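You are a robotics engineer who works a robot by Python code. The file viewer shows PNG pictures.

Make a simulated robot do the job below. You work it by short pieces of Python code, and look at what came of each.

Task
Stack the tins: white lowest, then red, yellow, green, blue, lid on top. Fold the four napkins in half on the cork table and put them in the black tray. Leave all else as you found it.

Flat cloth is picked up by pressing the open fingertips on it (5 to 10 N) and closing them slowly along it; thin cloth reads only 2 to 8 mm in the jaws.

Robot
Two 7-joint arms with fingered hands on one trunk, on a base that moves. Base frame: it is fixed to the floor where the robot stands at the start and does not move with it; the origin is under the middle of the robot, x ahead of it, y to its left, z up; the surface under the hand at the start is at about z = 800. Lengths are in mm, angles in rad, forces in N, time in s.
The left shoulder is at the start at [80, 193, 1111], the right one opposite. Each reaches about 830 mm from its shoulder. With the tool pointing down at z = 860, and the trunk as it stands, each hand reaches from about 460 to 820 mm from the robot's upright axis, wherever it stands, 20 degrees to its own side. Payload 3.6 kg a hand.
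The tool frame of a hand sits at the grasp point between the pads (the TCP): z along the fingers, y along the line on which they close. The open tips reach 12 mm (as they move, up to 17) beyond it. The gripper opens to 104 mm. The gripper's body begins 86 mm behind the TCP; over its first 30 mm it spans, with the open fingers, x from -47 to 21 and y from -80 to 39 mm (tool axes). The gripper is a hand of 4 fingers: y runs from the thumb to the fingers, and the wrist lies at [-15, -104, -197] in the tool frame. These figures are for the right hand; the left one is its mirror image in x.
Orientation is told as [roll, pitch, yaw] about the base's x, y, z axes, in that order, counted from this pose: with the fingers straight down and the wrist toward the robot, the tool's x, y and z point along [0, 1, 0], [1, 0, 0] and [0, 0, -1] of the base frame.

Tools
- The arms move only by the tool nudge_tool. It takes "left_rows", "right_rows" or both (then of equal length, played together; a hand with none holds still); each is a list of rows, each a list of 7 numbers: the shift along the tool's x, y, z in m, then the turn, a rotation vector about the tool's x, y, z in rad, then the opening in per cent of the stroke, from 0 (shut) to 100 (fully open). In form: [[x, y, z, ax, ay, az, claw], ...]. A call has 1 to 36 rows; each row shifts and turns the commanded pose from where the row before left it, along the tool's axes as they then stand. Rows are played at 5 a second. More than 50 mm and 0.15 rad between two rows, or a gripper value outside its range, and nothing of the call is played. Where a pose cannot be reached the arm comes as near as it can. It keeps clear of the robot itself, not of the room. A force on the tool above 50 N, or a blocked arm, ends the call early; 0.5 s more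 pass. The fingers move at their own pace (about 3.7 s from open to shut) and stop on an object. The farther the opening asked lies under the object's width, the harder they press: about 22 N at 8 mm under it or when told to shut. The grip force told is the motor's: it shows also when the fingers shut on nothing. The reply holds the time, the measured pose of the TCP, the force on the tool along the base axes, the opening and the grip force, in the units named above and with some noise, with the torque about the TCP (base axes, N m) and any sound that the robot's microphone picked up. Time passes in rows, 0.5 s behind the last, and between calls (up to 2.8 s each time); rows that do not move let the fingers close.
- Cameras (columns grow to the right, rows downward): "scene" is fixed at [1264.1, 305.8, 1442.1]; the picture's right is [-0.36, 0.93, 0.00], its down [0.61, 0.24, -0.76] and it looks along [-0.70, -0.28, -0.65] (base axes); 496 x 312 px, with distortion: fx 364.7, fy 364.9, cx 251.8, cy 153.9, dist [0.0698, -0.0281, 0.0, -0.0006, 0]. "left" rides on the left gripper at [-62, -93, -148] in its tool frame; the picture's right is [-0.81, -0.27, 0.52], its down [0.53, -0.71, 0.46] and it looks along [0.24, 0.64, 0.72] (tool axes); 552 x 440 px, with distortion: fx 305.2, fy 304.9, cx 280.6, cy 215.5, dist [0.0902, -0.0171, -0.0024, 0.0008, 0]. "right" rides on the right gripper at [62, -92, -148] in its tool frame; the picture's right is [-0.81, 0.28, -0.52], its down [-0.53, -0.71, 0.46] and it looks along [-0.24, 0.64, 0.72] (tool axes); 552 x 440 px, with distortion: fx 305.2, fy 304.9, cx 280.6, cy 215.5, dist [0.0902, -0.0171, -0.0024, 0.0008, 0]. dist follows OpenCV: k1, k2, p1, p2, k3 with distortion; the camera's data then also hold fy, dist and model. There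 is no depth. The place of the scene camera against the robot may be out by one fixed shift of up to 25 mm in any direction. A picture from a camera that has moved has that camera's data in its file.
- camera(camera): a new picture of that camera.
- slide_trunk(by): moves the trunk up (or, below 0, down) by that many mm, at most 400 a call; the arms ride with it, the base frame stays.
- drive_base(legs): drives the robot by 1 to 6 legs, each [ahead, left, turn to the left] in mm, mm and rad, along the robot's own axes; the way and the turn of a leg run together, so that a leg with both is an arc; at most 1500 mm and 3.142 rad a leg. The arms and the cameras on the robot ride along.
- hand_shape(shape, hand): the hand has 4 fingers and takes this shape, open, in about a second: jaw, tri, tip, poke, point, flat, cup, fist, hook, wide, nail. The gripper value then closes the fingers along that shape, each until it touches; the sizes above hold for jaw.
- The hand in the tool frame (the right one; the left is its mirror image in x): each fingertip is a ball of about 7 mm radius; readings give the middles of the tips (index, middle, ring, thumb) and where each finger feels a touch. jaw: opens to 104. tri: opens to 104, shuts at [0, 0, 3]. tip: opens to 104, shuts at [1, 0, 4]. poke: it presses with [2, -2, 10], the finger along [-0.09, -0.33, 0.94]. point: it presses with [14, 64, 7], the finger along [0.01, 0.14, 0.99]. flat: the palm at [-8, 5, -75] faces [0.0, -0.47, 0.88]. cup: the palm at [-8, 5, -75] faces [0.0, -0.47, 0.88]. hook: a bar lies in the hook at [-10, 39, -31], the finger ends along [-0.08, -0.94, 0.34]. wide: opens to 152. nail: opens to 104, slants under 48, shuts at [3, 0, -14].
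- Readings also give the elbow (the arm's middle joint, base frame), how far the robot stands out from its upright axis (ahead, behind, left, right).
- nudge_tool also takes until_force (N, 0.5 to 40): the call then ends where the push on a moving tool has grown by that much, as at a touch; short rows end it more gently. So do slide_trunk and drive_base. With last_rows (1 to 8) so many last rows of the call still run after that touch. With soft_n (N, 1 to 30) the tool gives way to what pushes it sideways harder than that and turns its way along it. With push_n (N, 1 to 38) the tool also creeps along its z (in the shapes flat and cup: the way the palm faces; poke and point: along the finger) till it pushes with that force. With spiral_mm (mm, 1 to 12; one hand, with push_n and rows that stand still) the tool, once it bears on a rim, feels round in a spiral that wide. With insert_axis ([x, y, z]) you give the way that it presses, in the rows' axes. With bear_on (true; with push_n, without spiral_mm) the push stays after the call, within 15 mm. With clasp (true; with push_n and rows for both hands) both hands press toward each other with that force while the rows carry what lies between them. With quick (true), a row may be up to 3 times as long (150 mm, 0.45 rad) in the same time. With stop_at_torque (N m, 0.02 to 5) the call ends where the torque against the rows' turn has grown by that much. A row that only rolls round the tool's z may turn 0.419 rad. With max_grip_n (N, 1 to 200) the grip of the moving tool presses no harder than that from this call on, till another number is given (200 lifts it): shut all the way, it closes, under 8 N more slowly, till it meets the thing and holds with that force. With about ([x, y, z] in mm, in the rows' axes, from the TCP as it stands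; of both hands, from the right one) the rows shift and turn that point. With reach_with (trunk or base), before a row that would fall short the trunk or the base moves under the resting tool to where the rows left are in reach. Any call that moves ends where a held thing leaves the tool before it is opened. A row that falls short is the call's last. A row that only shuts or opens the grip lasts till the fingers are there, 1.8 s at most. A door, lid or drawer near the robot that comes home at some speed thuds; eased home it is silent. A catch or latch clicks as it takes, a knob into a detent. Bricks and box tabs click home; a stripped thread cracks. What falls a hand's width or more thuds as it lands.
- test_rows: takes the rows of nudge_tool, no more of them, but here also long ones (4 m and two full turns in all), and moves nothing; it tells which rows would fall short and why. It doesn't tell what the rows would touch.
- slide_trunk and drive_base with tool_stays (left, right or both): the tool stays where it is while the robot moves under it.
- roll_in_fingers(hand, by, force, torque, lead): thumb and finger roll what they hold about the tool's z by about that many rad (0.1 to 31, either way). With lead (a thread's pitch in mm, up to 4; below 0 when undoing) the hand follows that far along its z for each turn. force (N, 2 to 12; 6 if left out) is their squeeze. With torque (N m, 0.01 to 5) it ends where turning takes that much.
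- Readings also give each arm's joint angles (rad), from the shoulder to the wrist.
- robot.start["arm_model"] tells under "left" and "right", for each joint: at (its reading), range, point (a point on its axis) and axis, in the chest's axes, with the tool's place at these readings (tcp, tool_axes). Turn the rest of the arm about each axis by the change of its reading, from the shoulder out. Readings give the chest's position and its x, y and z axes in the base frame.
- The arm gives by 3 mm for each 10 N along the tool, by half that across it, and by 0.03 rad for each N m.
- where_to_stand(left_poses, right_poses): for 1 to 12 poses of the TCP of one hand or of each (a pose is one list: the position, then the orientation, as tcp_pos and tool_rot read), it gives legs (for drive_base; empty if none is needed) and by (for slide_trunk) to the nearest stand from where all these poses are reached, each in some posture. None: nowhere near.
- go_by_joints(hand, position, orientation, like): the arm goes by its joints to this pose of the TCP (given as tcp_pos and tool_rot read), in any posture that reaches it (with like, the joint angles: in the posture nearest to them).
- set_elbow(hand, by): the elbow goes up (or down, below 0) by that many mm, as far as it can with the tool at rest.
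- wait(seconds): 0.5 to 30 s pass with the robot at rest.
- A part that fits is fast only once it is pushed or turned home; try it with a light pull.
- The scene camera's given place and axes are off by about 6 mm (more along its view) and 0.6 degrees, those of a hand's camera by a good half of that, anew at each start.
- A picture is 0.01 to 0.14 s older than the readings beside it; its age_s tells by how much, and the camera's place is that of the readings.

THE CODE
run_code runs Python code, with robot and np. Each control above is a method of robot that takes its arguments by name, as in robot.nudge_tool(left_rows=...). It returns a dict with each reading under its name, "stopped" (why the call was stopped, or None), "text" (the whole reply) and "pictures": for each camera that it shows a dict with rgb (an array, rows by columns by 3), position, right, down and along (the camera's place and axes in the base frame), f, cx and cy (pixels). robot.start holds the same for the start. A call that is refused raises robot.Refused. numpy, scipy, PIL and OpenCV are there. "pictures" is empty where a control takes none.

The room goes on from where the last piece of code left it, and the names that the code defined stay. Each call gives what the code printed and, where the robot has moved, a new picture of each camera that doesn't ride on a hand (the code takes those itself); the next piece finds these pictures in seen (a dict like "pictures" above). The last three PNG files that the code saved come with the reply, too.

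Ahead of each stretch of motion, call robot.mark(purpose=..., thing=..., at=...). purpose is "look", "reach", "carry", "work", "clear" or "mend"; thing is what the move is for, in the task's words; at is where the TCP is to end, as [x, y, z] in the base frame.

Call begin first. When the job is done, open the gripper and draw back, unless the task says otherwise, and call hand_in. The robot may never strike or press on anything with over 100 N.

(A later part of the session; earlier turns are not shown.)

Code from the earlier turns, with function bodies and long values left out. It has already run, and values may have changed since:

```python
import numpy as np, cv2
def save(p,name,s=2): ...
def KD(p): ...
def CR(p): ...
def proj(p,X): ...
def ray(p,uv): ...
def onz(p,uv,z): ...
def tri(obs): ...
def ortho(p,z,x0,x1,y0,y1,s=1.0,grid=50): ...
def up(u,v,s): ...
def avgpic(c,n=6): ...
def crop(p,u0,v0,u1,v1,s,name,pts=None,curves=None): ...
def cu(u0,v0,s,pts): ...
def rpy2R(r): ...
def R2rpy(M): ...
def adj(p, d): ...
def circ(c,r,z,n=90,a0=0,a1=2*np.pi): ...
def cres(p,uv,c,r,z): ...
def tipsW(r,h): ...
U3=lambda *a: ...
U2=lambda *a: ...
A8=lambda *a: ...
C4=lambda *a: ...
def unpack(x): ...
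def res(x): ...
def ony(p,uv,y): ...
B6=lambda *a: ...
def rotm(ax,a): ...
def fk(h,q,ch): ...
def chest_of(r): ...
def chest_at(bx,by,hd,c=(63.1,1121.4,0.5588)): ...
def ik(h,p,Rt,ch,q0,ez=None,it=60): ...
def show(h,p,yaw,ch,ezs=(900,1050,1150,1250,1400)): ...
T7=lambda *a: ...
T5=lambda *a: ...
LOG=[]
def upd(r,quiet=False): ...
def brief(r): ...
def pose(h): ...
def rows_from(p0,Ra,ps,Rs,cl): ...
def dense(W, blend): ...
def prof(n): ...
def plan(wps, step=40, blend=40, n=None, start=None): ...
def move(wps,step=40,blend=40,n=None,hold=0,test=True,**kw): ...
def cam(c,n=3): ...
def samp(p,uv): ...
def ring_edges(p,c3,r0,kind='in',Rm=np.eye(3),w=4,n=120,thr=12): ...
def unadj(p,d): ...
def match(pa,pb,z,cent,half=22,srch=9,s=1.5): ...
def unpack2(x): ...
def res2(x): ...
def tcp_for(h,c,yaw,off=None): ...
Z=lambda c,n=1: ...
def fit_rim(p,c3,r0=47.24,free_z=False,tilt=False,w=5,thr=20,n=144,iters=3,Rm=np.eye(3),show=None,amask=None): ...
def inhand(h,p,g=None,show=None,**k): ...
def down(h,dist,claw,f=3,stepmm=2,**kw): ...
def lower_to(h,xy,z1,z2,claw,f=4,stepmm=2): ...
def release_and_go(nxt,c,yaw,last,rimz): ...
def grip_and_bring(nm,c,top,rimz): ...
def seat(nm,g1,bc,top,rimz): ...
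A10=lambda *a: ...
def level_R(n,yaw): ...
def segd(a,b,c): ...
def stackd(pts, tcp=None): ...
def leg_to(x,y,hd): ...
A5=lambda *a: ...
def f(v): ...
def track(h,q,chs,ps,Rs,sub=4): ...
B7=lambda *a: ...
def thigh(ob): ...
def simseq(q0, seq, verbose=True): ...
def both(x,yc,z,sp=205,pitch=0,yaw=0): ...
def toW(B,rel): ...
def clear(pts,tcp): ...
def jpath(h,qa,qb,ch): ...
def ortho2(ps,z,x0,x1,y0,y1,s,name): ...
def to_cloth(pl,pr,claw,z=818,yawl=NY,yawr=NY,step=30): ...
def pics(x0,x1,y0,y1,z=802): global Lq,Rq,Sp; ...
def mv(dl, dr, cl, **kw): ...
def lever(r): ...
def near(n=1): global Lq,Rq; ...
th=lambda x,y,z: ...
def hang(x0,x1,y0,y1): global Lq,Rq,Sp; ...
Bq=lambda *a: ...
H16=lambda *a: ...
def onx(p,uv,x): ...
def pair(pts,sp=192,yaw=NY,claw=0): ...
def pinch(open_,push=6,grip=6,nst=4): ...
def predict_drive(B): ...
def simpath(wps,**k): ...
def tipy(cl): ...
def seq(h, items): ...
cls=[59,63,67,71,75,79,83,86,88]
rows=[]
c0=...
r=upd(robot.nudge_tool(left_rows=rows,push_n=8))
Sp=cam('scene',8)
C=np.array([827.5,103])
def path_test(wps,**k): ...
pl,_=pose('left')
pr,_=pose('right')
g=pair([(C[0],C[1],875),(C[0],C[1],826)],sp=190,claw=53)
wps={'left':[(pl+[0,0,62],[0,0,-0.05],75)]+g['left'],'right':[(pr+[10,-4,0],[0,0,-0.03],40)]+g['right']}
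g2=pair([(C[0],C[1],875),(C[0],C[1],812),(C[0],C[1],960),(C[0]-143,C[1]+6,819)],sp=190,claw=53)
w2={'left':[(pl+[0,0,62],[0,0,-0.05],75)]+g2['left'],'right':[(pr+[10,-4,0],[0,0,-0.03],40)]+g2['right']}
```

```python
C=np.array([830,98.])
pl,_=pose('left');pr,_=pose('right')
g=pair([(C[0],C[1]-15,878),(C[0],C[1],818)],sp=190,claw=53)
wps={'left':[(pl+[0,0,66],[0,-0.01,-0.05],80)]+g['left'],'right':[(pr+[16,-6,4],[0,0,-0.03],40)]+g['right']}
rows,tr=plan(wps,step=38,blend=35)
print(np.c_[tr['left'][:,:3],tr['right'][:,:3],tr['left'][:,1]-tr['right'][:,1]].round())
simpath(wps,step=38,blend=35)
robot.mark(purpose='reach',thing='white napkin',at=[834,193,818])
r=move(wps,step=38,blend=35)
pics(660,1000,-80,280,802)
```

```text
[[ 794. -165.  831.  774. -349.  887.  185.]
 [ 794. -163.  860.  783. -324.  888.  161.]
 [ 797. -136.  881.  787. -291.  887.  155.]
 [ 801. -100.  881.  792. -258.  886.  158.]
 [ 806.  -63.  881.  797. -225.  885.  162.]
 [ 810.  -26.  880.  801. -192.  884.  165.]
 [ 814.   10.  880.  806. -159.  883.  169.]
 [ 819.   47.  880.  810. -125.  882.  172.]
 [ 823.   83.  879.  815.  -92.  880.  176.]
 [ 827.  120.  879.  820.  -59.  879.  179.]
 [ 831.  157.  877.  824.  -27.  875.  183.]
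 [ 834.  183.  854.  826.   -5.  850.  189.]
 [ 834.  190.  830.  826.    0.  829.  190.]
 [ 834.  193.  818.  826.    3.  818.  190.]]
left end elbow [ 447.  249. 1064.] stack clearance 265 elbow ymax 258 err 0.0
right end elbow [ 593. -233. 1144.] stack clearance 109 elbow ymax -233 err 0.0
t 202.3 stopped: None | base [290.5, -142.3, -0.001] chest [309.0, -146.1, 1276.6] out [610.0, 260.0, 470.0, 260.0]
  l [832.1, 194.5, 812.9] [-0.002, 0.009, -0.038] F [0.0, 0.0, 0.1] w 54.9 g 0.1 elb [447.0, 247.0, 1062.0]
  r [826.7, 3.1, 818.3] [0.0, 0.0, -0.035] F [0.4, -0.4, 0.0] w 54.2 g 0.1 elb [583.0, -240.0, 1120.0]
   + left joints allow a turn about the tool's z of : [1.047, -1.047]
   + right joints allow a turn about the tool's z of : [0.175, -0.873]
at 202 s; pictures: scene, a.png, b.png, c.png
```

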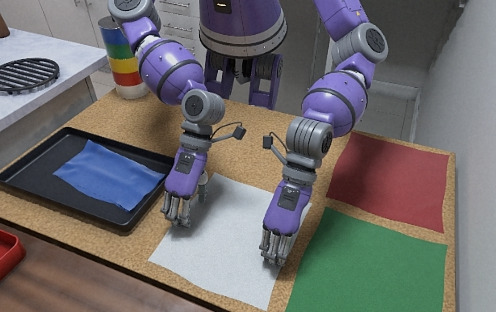

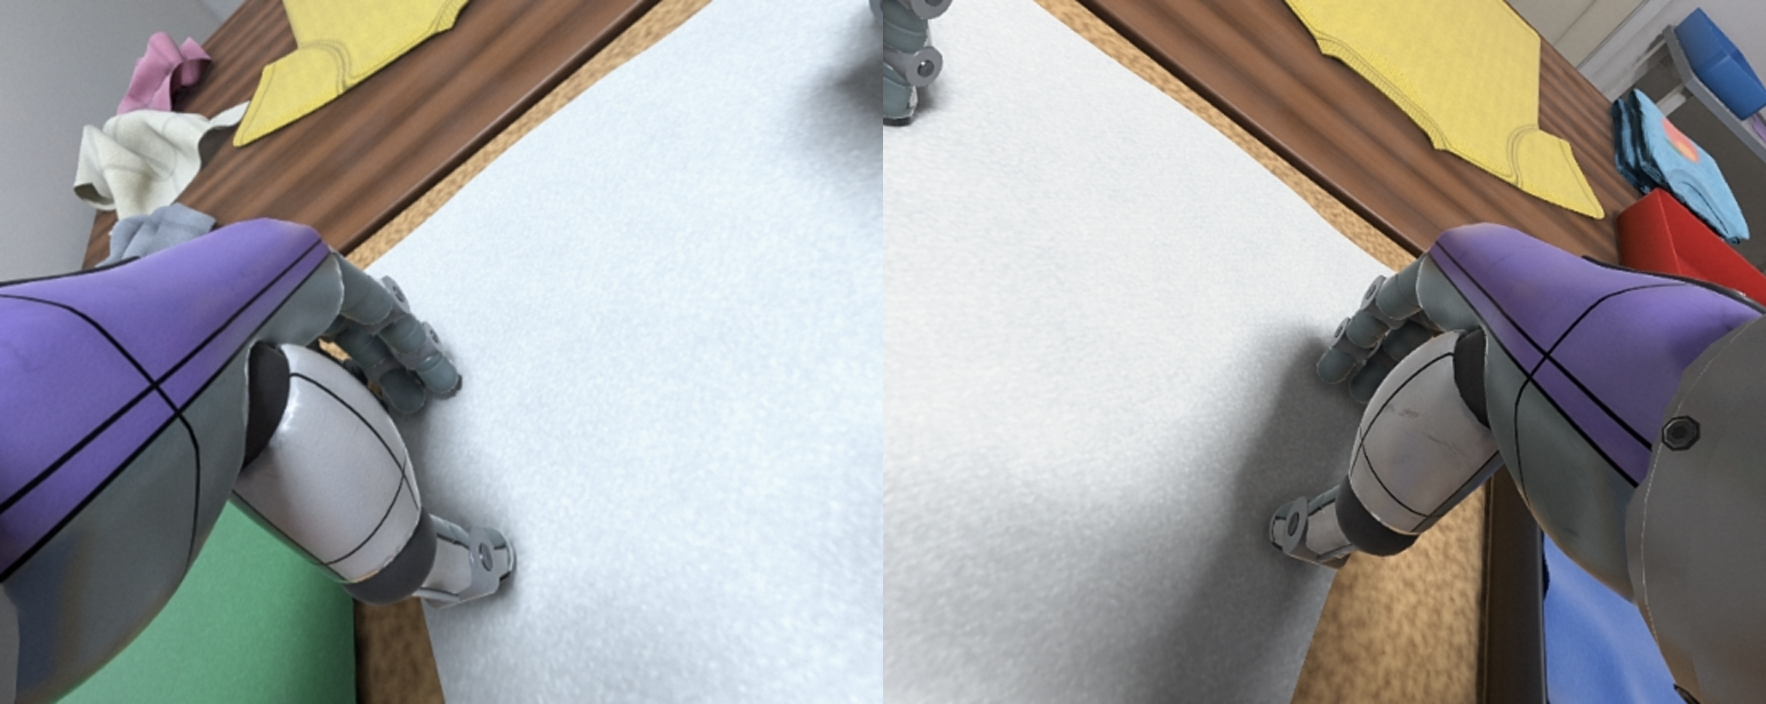

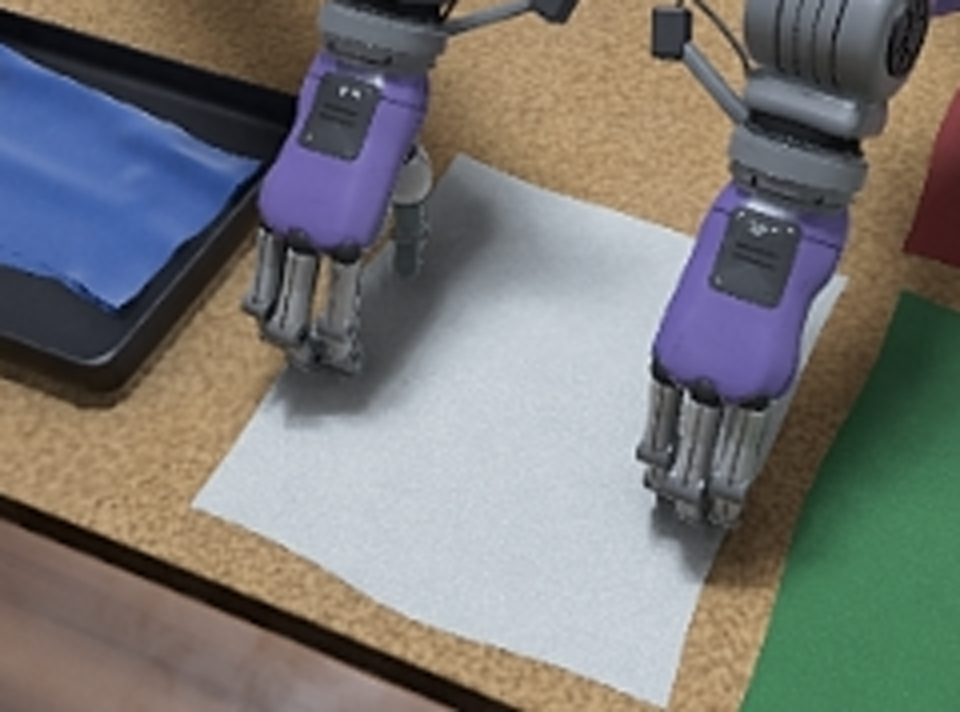

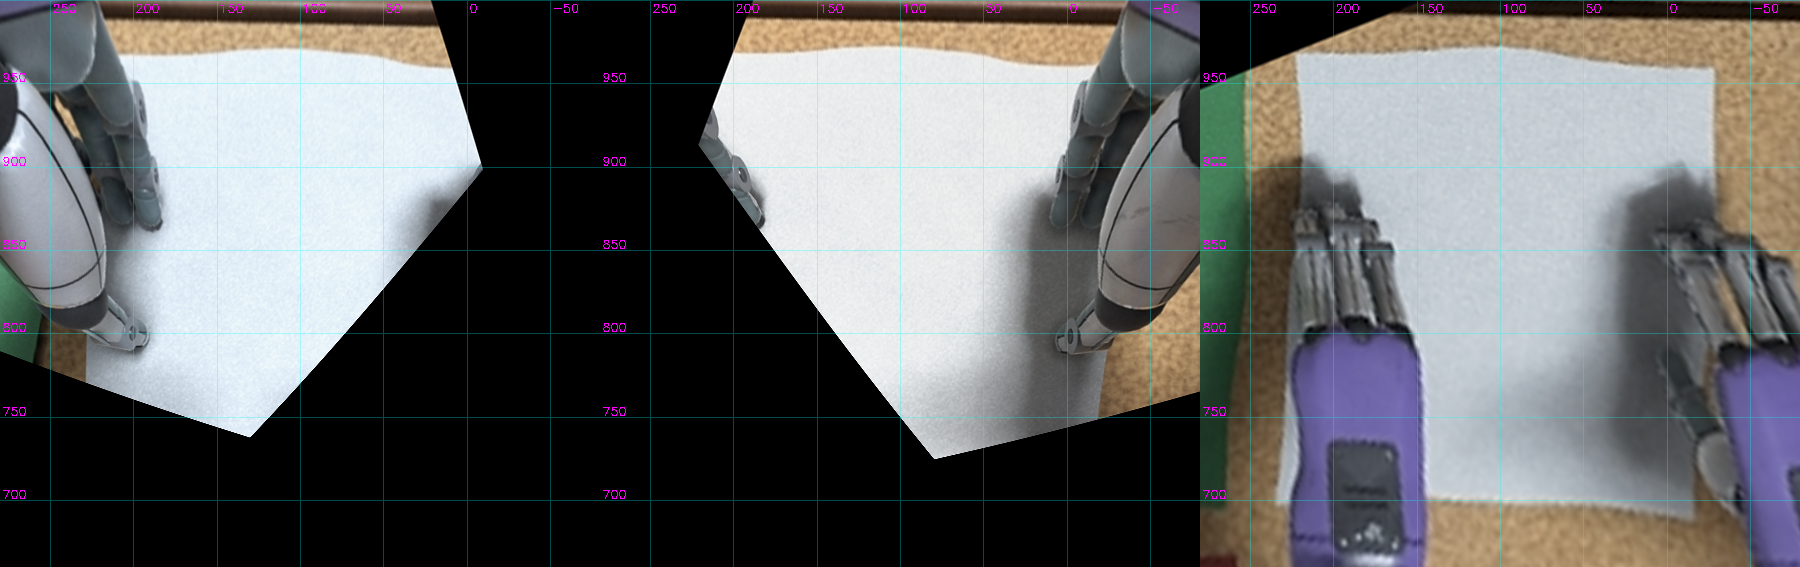

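```python
robot.mark(purpose='reach',thing='white napkin',at=[834,194,812])
r=upd(robot.nudge_tool(left_rows=[[0,0.0015,0,-0.008,0,0,53]]+Z(53,4),right_rows=[[0,0,0.004,0,0,0,53]]+Z(53,4),push_n=8)); print(lever(r))
```

```text
t 203.8 stopped: None | base [290.4, -142.3, -0.001] chest [307.7, -146.7, 1276.6] out [610.0, 260.0, 470.0, 260.0]
  l [833.1, 194.4, 812.1] [-0.004, -0.004, -0.037] F [-2.0, 0.5, 8.4] w 54.2 g 0.1 elb [447.0, 246.0, 1061.0]
  r [826.9, 2.6, 812.1] [0.0, -0.005, -0.037] F [0.7, -1.0, 7.0] w 54.9 g 0.0 elb [580.1, -236.0, 1117.0]
   + left_mean force : [-1.42, 0.49, 8.37]
   + right_mean force : [0.33, -0.73, 8.41]
   + left joints allow a turn about the tool's z of : [1.047, -1.047]
   + right joints allow a turn about the tool's z of : [0.175, -0.873]
{'left': (np.float64(8.4), -24), 'right': (np.float64(7.0), 0)}
at 204 s; pictures: scene
```

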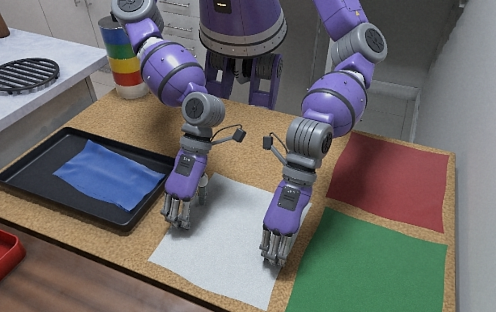

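```python
print(r['left_fingertips'],r['right_fingertips'],r['left_torque'])
r=upd(robot.nudge_tool(left_rows=[[0,0,0,-0.014,0,0,53]]+Z(53,1),right_rows=Z(53,2),push_n=8)); print(lever(r),r['left_fingertips'])
```

```text
[[-6.4, 33.0, 3.7], [10.6, 34.0, 4.1], [27.0, 36.1, 0.4], [0.6, -36.6, 2.8]] [[6.3, 35.3, 4.2], [-10.6, 33.6, 4.0], [-28.0, 34.8, 0.3], [-0.3, -36.5, 3.8]] [0.02, -0.18, -0.01]
t 204.8 stopped: None | base [290.5, -142.3, -0.001] chest [307.7, -146.7, 1276.7] out [610.0, 260.0, 470.0, 260.0]
  l [833.1, 194.4, 812.2] [0.0, -0.009, -0.037] F [-1.3, 0.6, 7.7] w 55.3 g 0.1 elb [446.0, 247.0, 1059.9]
  r [827.2, 2.6, 811.9] [0.0, -0.002, -0.035] F [0.2, -0.9, 8.4] w 55.6 g 0.1 elb [580.0, -235.0, 1117.0]
   + left joints allow a turn about the tool's z of : [1.047, -1.047]
   + right joints allow a turn about the tool's z of : [0.175, -0.873]
{'left': (np.float64(7.7), 3), 'right': (np.float64(8.4), 11)} [[-5.8, 34.9, 3.9], [10.6, 34.0, 4.1], [27.0, 36.1, 0.4], [0.6, -36.6, 2.8]]
at 205 s; pictures: scene
```

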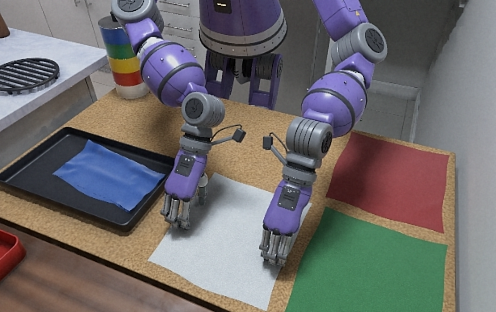

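```python
robot.mark(purpose='work',thing='white napkin',at=[833,194,812])
r=upd(robot.nudge_tool(left_rows=Z(0,1),right_rows=Z(0,1),push_n=8,max_grip_n=5)); print(lever(r),r['left_fingertips'],r['right_fingertips'])
near()
```

```text
t 206.7 stopped: None | base [290.4, -142.3, -0.001] chest [307.7, -146.6, 1276.6] out [600.0, 260.0, 470.0, 260.0]
  l [833.0, 194.1, 811.8] [-0.002, -0.009, -0.037] F [-1.6, 0.0, 8.1] w 36.4 g 5.0 elb [446.0, 247.0, 1059.9]
  r [826.3, 3.8, 811.9] [0.002, -0.003, -0.038] F [-0.3, 0.5, 7.5] w 39.5 g 4.7 elb [579.0, -235.0, 1116.0]
   + left_touch : [None, None, None, [-4.0, -33.9, 11.6]]
   + left joints allow a turn about the tool's z of : [1.047, -1.047]
   + right joints allow a turn about the tool's z of : [0.175, -0.873]
{'left': (np.float64(8.1), 17), 'right': (np.float64(7.5), 2)} [[-6.0, 14.0, 3.5], [11.4, 28.6, 3.6], [27.6, 18.2, -0.9], [-0.3, -29.8, 2.9]] [[5.9, 19.0, 2.9], [-11.1, 29.5, 4.6], [-27.8, 20.5, -0.3], [0.2, -28.6, 3.2]]
at 207 s; pictures: scene, a.png
```

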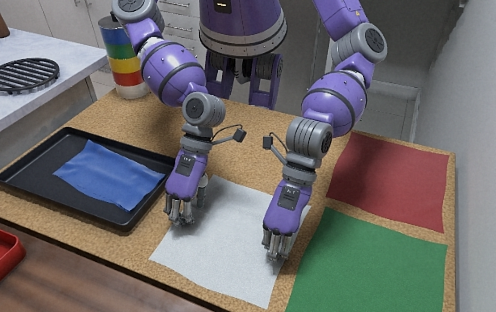

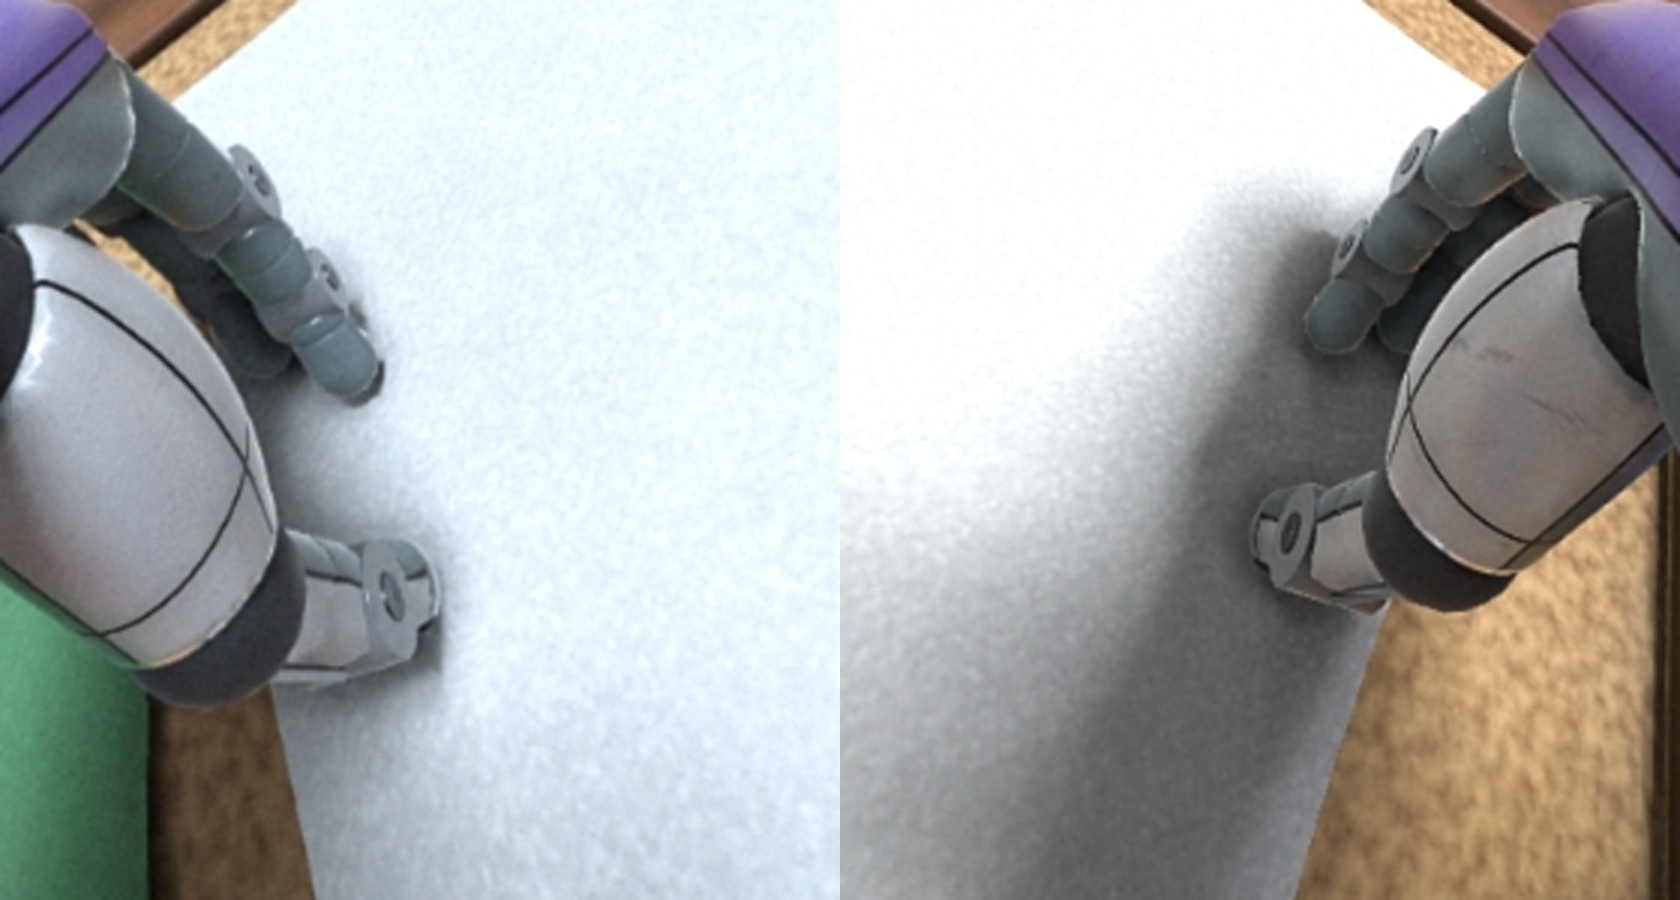

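```python
for q in LOG:
    if 'left_tcp_pos' in q and q['left_tcp_pos'][2]<822 and q['right_tcp_pos'][2]<822:
        print(q['time_s'],q['left_tcp_pos'],q['left_tool_rot'][1],q['right_tool_rot'][1],q['left_grip_width'],q['right_grip_width'],q['left_grasp_force'],{k:(float(a),b) for k,(a,b) in lever(q).items()},[t[1] for t in q['left_fingertips']],[t[1] for t in q['right_fingertips']])
pics(660,1000,-80,280,802)
```

```text
109.4 [430.5, 210.7, 818.6] -0.012 -0.017 36.8 36.4 0.1 {'left': (0.3, 82), 'right': (0.3, 15)} [25.8, 24.7, 26.0, -25.5] [24.3, 25.3, 26.2, -26.0]
110.9 [430.6, 210.1, 812.7] -0.01 -0.014 35.3 38.1 0.0 {'left': (10.0, 30), 'right': (7.1, 26)} [25.8, 24.7, 26.0, -26.7] [24.3, 25.3, 26.2, -26.2]
112.0 [432.0, 210.1, 812.7] 0.012 0.01 35.3 31.8 0.1 {'left': (5.7, -15), 'right': (6.9, -23)} [24.4, 24.7, 26.0, -25.7] [22.7, 22.8, 20.5, -17.5]
113.5 [433.2, 210.3, 811.8] 0.009 0.014 23.4 17.5 7.7 {'left': (0.5, -55), 'right': (0.4, -5)} [15.2, 19.7, 16.8, -9.6] [8.9, 13.2, 13.3, -1.9]
114.4 [432.6, 210.2, 812.7] 0.011 0.014 22.8 24.1 0.0 {'left': (2.6, -23), 'right': (1.1, 23)} [18.6, 18.9, 18.9, -20.4] [19.1, 18.2, 20.0, -19.1]
116.1 [446.2, 210.4, 814.7] 0.002 0.002 53.5 53.5 0.1 {'left': (0.3, 40), 'right': (0.3, 15)} [35.0, 35.9, 34.6, -34.8] [33.6, 34.9, 35.3, -36.1]
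117.6 [447.0, 210.3, 812.1] -0.005 -0.002 54.2 54.9 0.0 {'left': (9.5, 6), 'right': (9.6, 2)} [34.1, 34.1, 34.6, -36.3] [33.6, 33.8, 35.3, -36.1]
119.7 [448.7, 209.9, 812.3] -0.012 -0.009 31.5 32.2 4.7 {'left': (7.7, -21), 'right': (6.7, -13)} [20.7, 22.6, 17.6, -22.2] [17.2, 27.4, 18.1, -22.9]
123.3 [447.8, 209.9, 812.0] -0.023 -0.023 6.3 1.8 5.9 {'left': (4.9, -4), 'right': (5.2, 17)} [6.2, 6.7, 3.1, -7.7] [0.0, 8.8, 0.2, -12.2]
124.2 [447.8, 209.5, 811.9] -0.023 -0.026 3.1 0.0 13.8 {'left': (5.1, -4), 'right': (3.7, 3)} [5.6, 6.1, 0.8, -6.0] [1.5, 5.4, 0.2, -10.9]
138.2 [689.5, 192.9, 821.7] -0.134 -0.138 53.2 52.8 0.1 {'left': (0.2, -25), 'right': (0.2, 82)} [33.6, 34.1, 34.6, -35.2] [34.4, 33.5, 34.2, -35.3]
142.0 [550.2, 198.7, 819.3] -0.002 0.0 37.4 33.6 0.1 {'left': (0.3, 82), 'right': (0.4, 60)} [25.2, 25.3, 24.2, -24.9] [24.5, 24.4, 24.4, -25.4]
143.3 [550.9, 198.5, 812.4] -0.009 -0.005 36.4 33.9 0.0 {'left': (5.8, -19), 'right': (6.7, -8)} [24.2, 23.2, 24.2, -24.9] [24.5, 24.4, 24.4, -25.4]
145.9 [550.2, 198.2, 813.6] -0.009 -0.003 0.0 0.0 5.6 {'left': (6.5, -2), 'right': (7.3, 1)} [10.2, 4.2, 1.8, -6.1] [10.6, 4.4, 0.5, -6.7]
146.6 [549.9, 197.8, 813.3] -0.007 -0.003 0.0 0.0 13.0 {'left': (6.0, 1), 'right': (5.1, -8)} [8.8, 4.4, 1.8, -6.3] [10.3, 1.7, 0.5, -2.4]
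153.4 [435.8, 201.8, 819.5] 0.004 0.003 0.0 0.0 14.1 {'left': (0.0, 47), 'right': (0.4, 30)} [9.6, 3.5, 1.8, -2.8] [12.1, -1.2, 0.5, -2.5]
155.4 [435.7, 201.9, 819.5] 0.005 0.005 37.4 37.8 0.1 {'left': (0.2, 62), 'right': (0.3, 38)} [26.2, 25.9, 25.6, -26.9] [26.3, 26.1, 25.4, -25.9]
157.4 [443.8, 200.1, 819.0] -0.003 -0.004 36.0 36.4 0.1 {'left': (0.2, 15), 'right': (0.2, -2)} [25.7, 24.9, 25.6, -26.1] [25.7, 24.9, 24.7, -25.9]
158.7 [444.7, 200.1, 812.3] -0.009 -0.003 36.4 36.8 0.2 {'left': (7.8, -25), 'right': (6.2, -28)} [24.9, 23.7, 25.6, -26.1] [24.0, 24.8, 24.7, -25.9]
161.0 [443.6, 199.5, 812.0] 0.002 0.0 4.5 0.0 6.0 {'left': (3.9, 9), 'right': (3.5, 12)} [11.8, 3.5, 4.3, -6.0] [4.1, 4.1, -0.4, -9.4]
161.7 [443.7, 199.1, 812.3] 0.0 0.0 2.1 0.0 11.3 {'left': (3.9, 4), 'right': (3.8, 12)} [11.1, 3.5, 4.3, -4.3] [2.5, 3.3, -0.4, -8.1]
202.3 [832.1, 194.5, 812.9] 0.009 0.0 54.9 54.2 0.1 {'left': (0.1, 20), 'right': (0.0, 150)} [33.0, 35.1, 36.1, -34.5] [33.9, 35.6, 34.8, -35.1]
203.8 [833.1, 194.4, 812.1] -0.004 -0.005 54.2 54.9 0.1 {'left': (8.4, -24), 'right': (7.0, 0)} [33.0, 34.0, 36.1, -36.6] [35.3, 33.6, 34.8, -36.5]
204.8 [833.1, 194.4, 812.2] -0.009 -0.002 55.3 55.6 0.1 {'left': (7.7, 3), 'right': (8.4, 11)} [34.9, 34.0, 36.1, -36.6] [35.3, 33.6, 34.8, -36.5]
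206.7 [833.0, 194.1, 811.8] -0.009 -0.003 36.4 39.5 5.0 {'left': (8.1, 17), 'right': (7.5, 2)} [14.0, 28.6, 18.2, -29.8] [19.0, 29.5, 20.5, -28.6]
at 209 s; pictures: a.png, b.png, c.png
```

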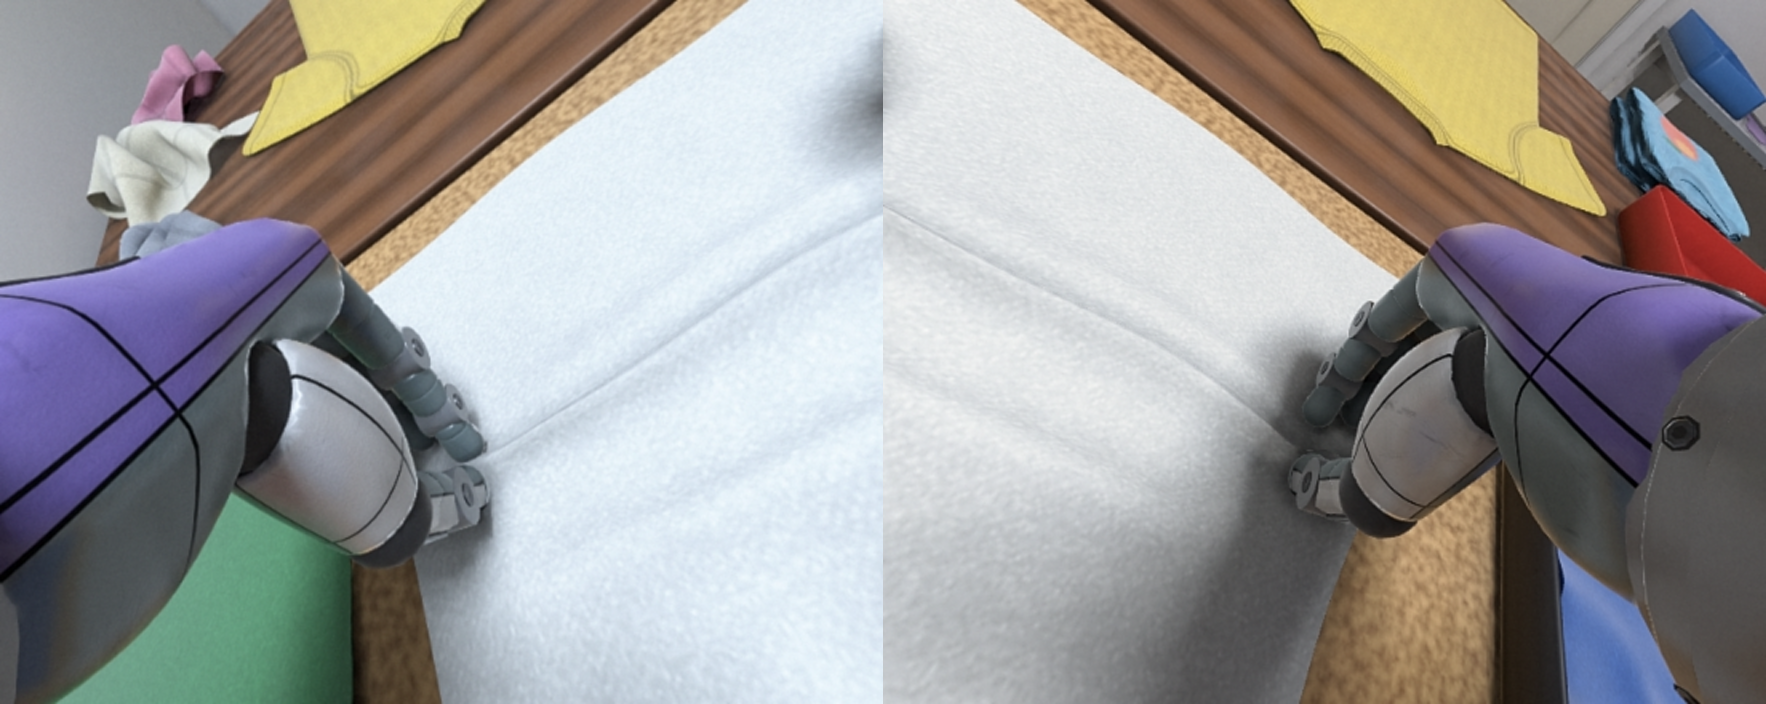

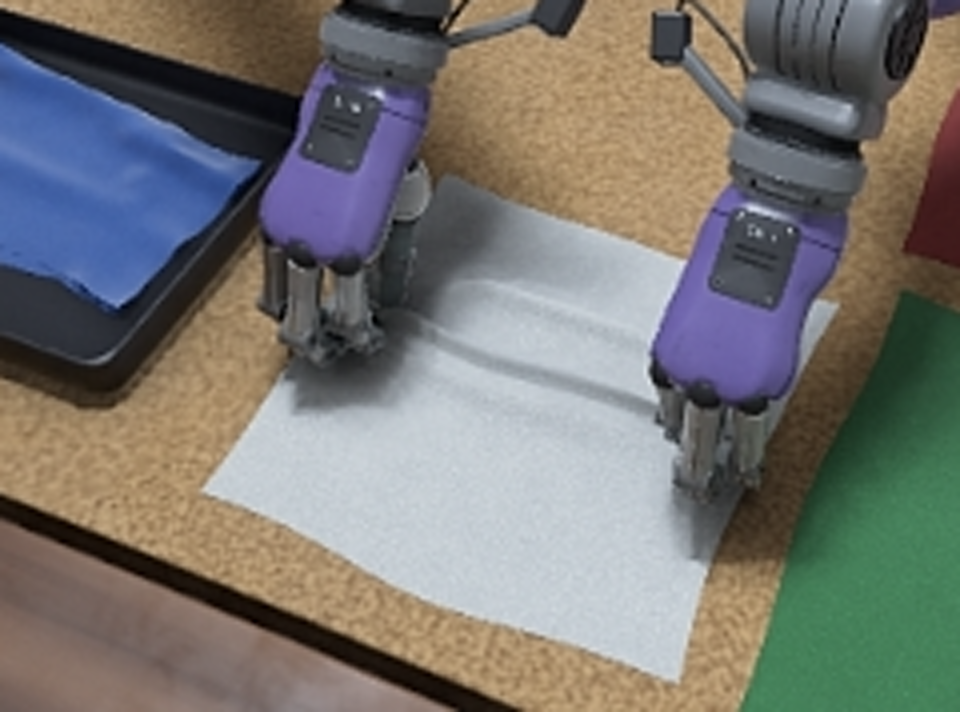

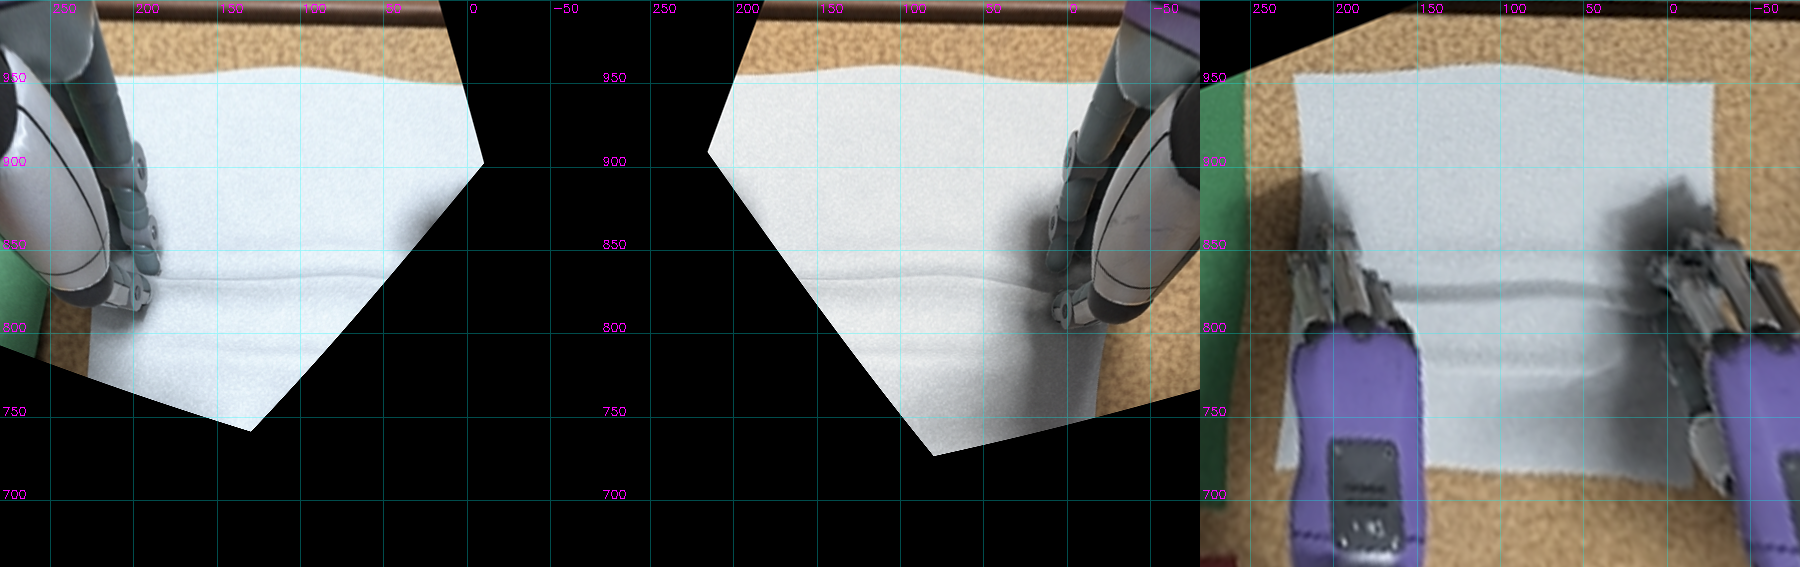

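```python
r=upd(robot.nudge_tool(left_rows=[[0,0,0,-0.008,0,0,0]]+Z(0,4),right_rows=[[0,0,0,-0.012,0,0,0]]+Z(0,4),push_n=6,max_grip_n=6)); print(lever(r),r['left_fingertips'],r['right_fingertips'])
pics(660,1000,-80,280,802)
```

```text
t 210.6 stopped: None | base [290.5, -142.3, -0.001] chest [308.4, -146.7, 1276.6] out [590.0, 260.0, 470.0, 260.0]
  l [834.5, 192.8, 811.9] [-0.002, -0.023, -0.038] F [-0.5, -1.4, 9.0] w 5.2 g 6.5 elb [444.0, 247.0, 1059.0]
  r [827.7, 3.2, 811.3] [0.003, -0.019, -0.037] F [2.7, 1.3, 5.9] w 13.3 g 6.4 elb [580.0, -237.0, 1115.0]
   + left_mean force : [1.3, -1.04, 6.64]
   + right_mean force : [2.03, 0.89, 5.56]
   + left joints allow a turn about the tool's z of : [1.047, -1.047]
   + right joints allow a turn about the tool's z of : [0.175, -0.873]
{'left': (np.float64(9.0), 8), 'right': (np.float64(5.9), -11)} [[-5.5, 1.1, 3.7], [11.2, 11.0, 3.4], [26.8, 0.7, 0.8], [-0.1, -12.7, 1.9]] [[6.1, 7.1, 3.0], [-10.2, 15.6, 2.6], [-26.9, 8.0, -0.1], [1.0, -10.1, 1.3]]
at 211 s; pictures: scene, a.png, b.png, c.png
```

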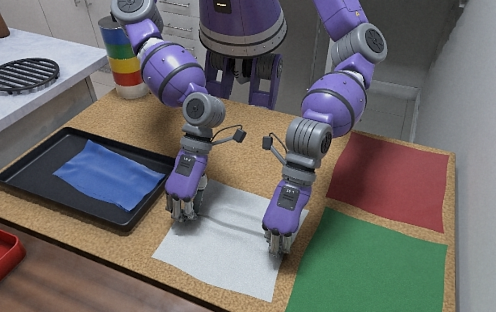

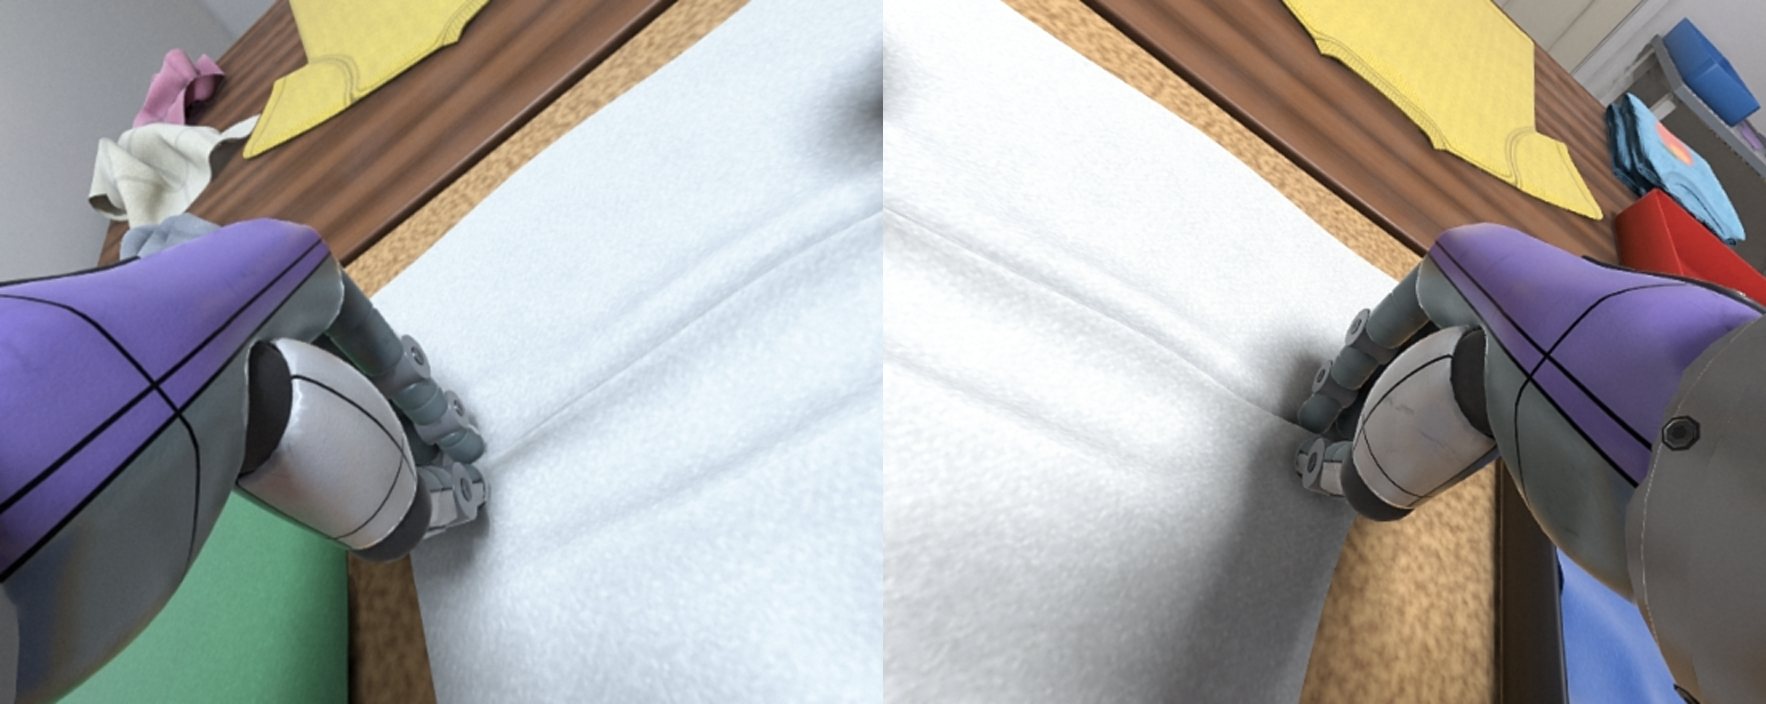

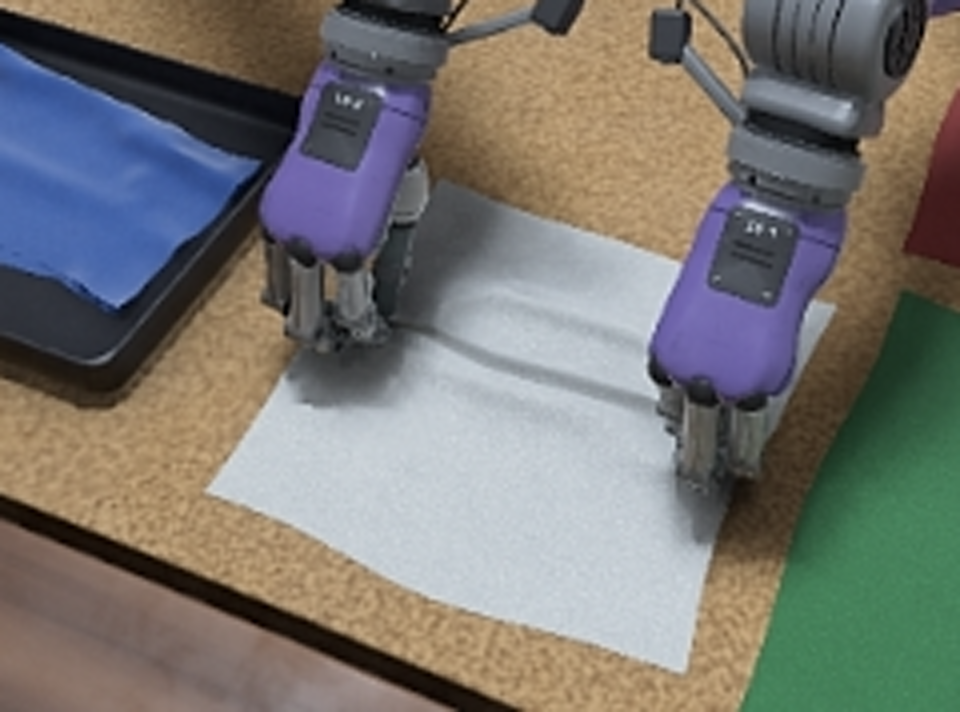

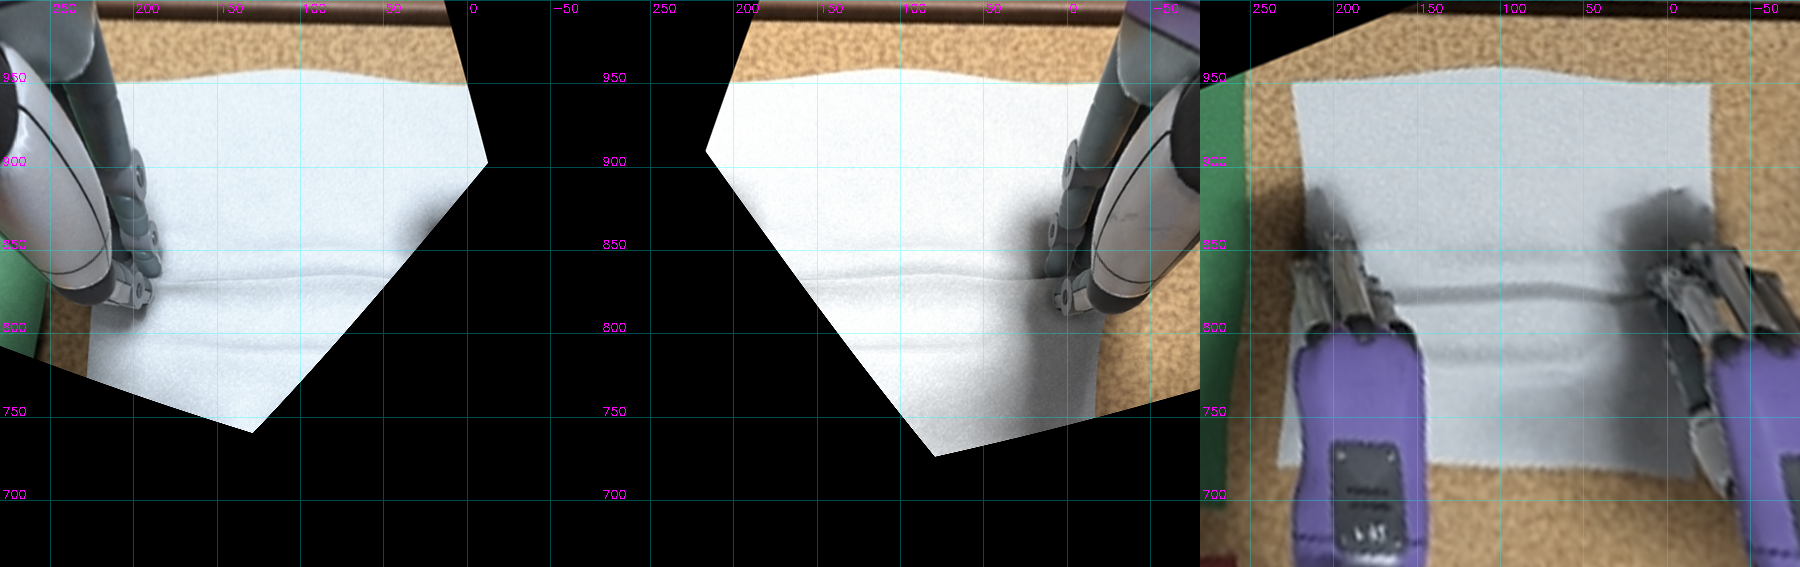

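```python
r=upd(robot.nudge_tool(left_rows=Z(0,4),right_rows=Z(0,4),push_n=5,max_grip_n=13)); print(lever(r),r['left_fingertips'],r['right_fingertips'])
near()
```

```text
t 212.0 stopped: None | base [290.5, -142.3, -0.001] chest [308.5, -146.6, 1276.6] out [590.0, 260.0, 470.0, 260.0]
  l [834.1, 192.7, 812.4] [-0.004, -0.021, -0.038] F [1.1, -2.6, 5.0] w 1.0 g 13.4 elb [444.0, 247.0, 1059.0]
  r [827.2, 3.7, 812.5] [0.002, -0.016, -0.037] F [1.3, 1.1, 5.3] w 5.2 g 12.5 elb [580.0, -237.0, 1116.0]
   + left_mean force : [0.48, -2.53, 5.48]
   + right_mean force : [1.68, 0.81, 5.65]
   + left joints allow a turn about the tool's z of : [1.047, -1.047]
   + right joints allow a turn about the tool's z of : [0.175, -0.873]
{'left': (np.float64(5.0), 1), 'right': (np.float64(5.3), 5)} [[-2.2, 0.6, 3.3], [11.0, 5.2, 1.6], [27.3, 0.1, 0.6], [4.3, -8.6, 1.0]] [[6.6, 5.7, 4.9], [-9.7, 8.4, 1.3], [-27.0, 2.6, -1.0], [-0.3, -4.7, 0.5]]
at 212 s; pictures: scene, a.png
```

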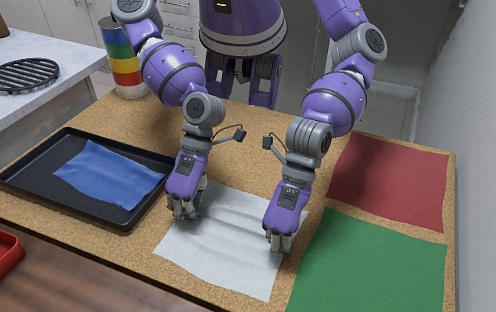

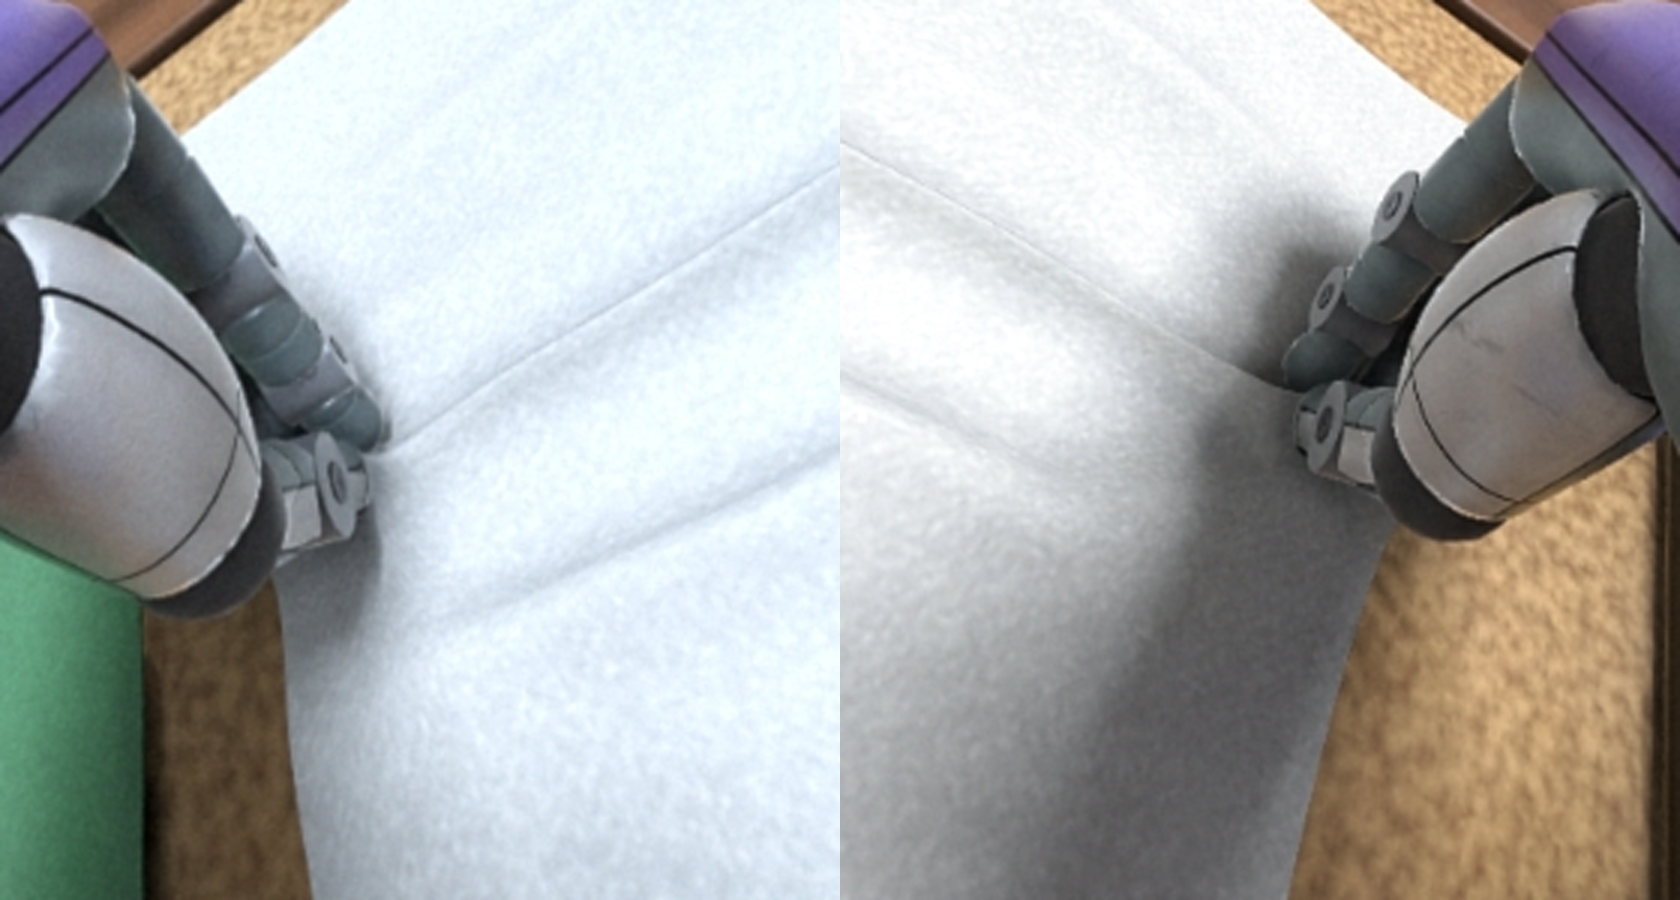

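```python
robot.mark(purpose='work',thing='white napkin',at=[835,192,958])
r=move(pair([(831,98,830,-0.01),(831,98,958)],sp=187.5,claw=0),step=18,blend=10)
hang(660,1000,-80,280)
```

```text
t 213.8 stopped: stopped in row 6 (right hand): the held thing left the tool; the commanded pose is now the measured one | base [290.4, -142.3, -0.001] chest [309.4, -146.1, 1276.1] out [590.0, 260.0, 490.0, 260.0]
  l [834.3, 193.1, 893.3] [0.0, -0.002, -0.038] F [-0.2, -0.2, -0.4] w 1.0 g 13.2 elb [446.0, 270.0, 1085.0]
  r [827.2, 3.8, 893.9] [-0.004, -0.002, -0.044] F [0.1, -0.1, 0.1] w 2.1 g 7.4 elb [602.0, -265.0, 1138.0]
   + left joints allow a turn about the tool's z of : [1.396, -1.047]
   + right joints allow a turn about the tool's z of : [0.524, -1.571]
   + stopped in row 6 (right hand) : the held thing left the tool; the commanded pose is now the measured one
at 214 s; pictures: scene, a.png, b.png
```

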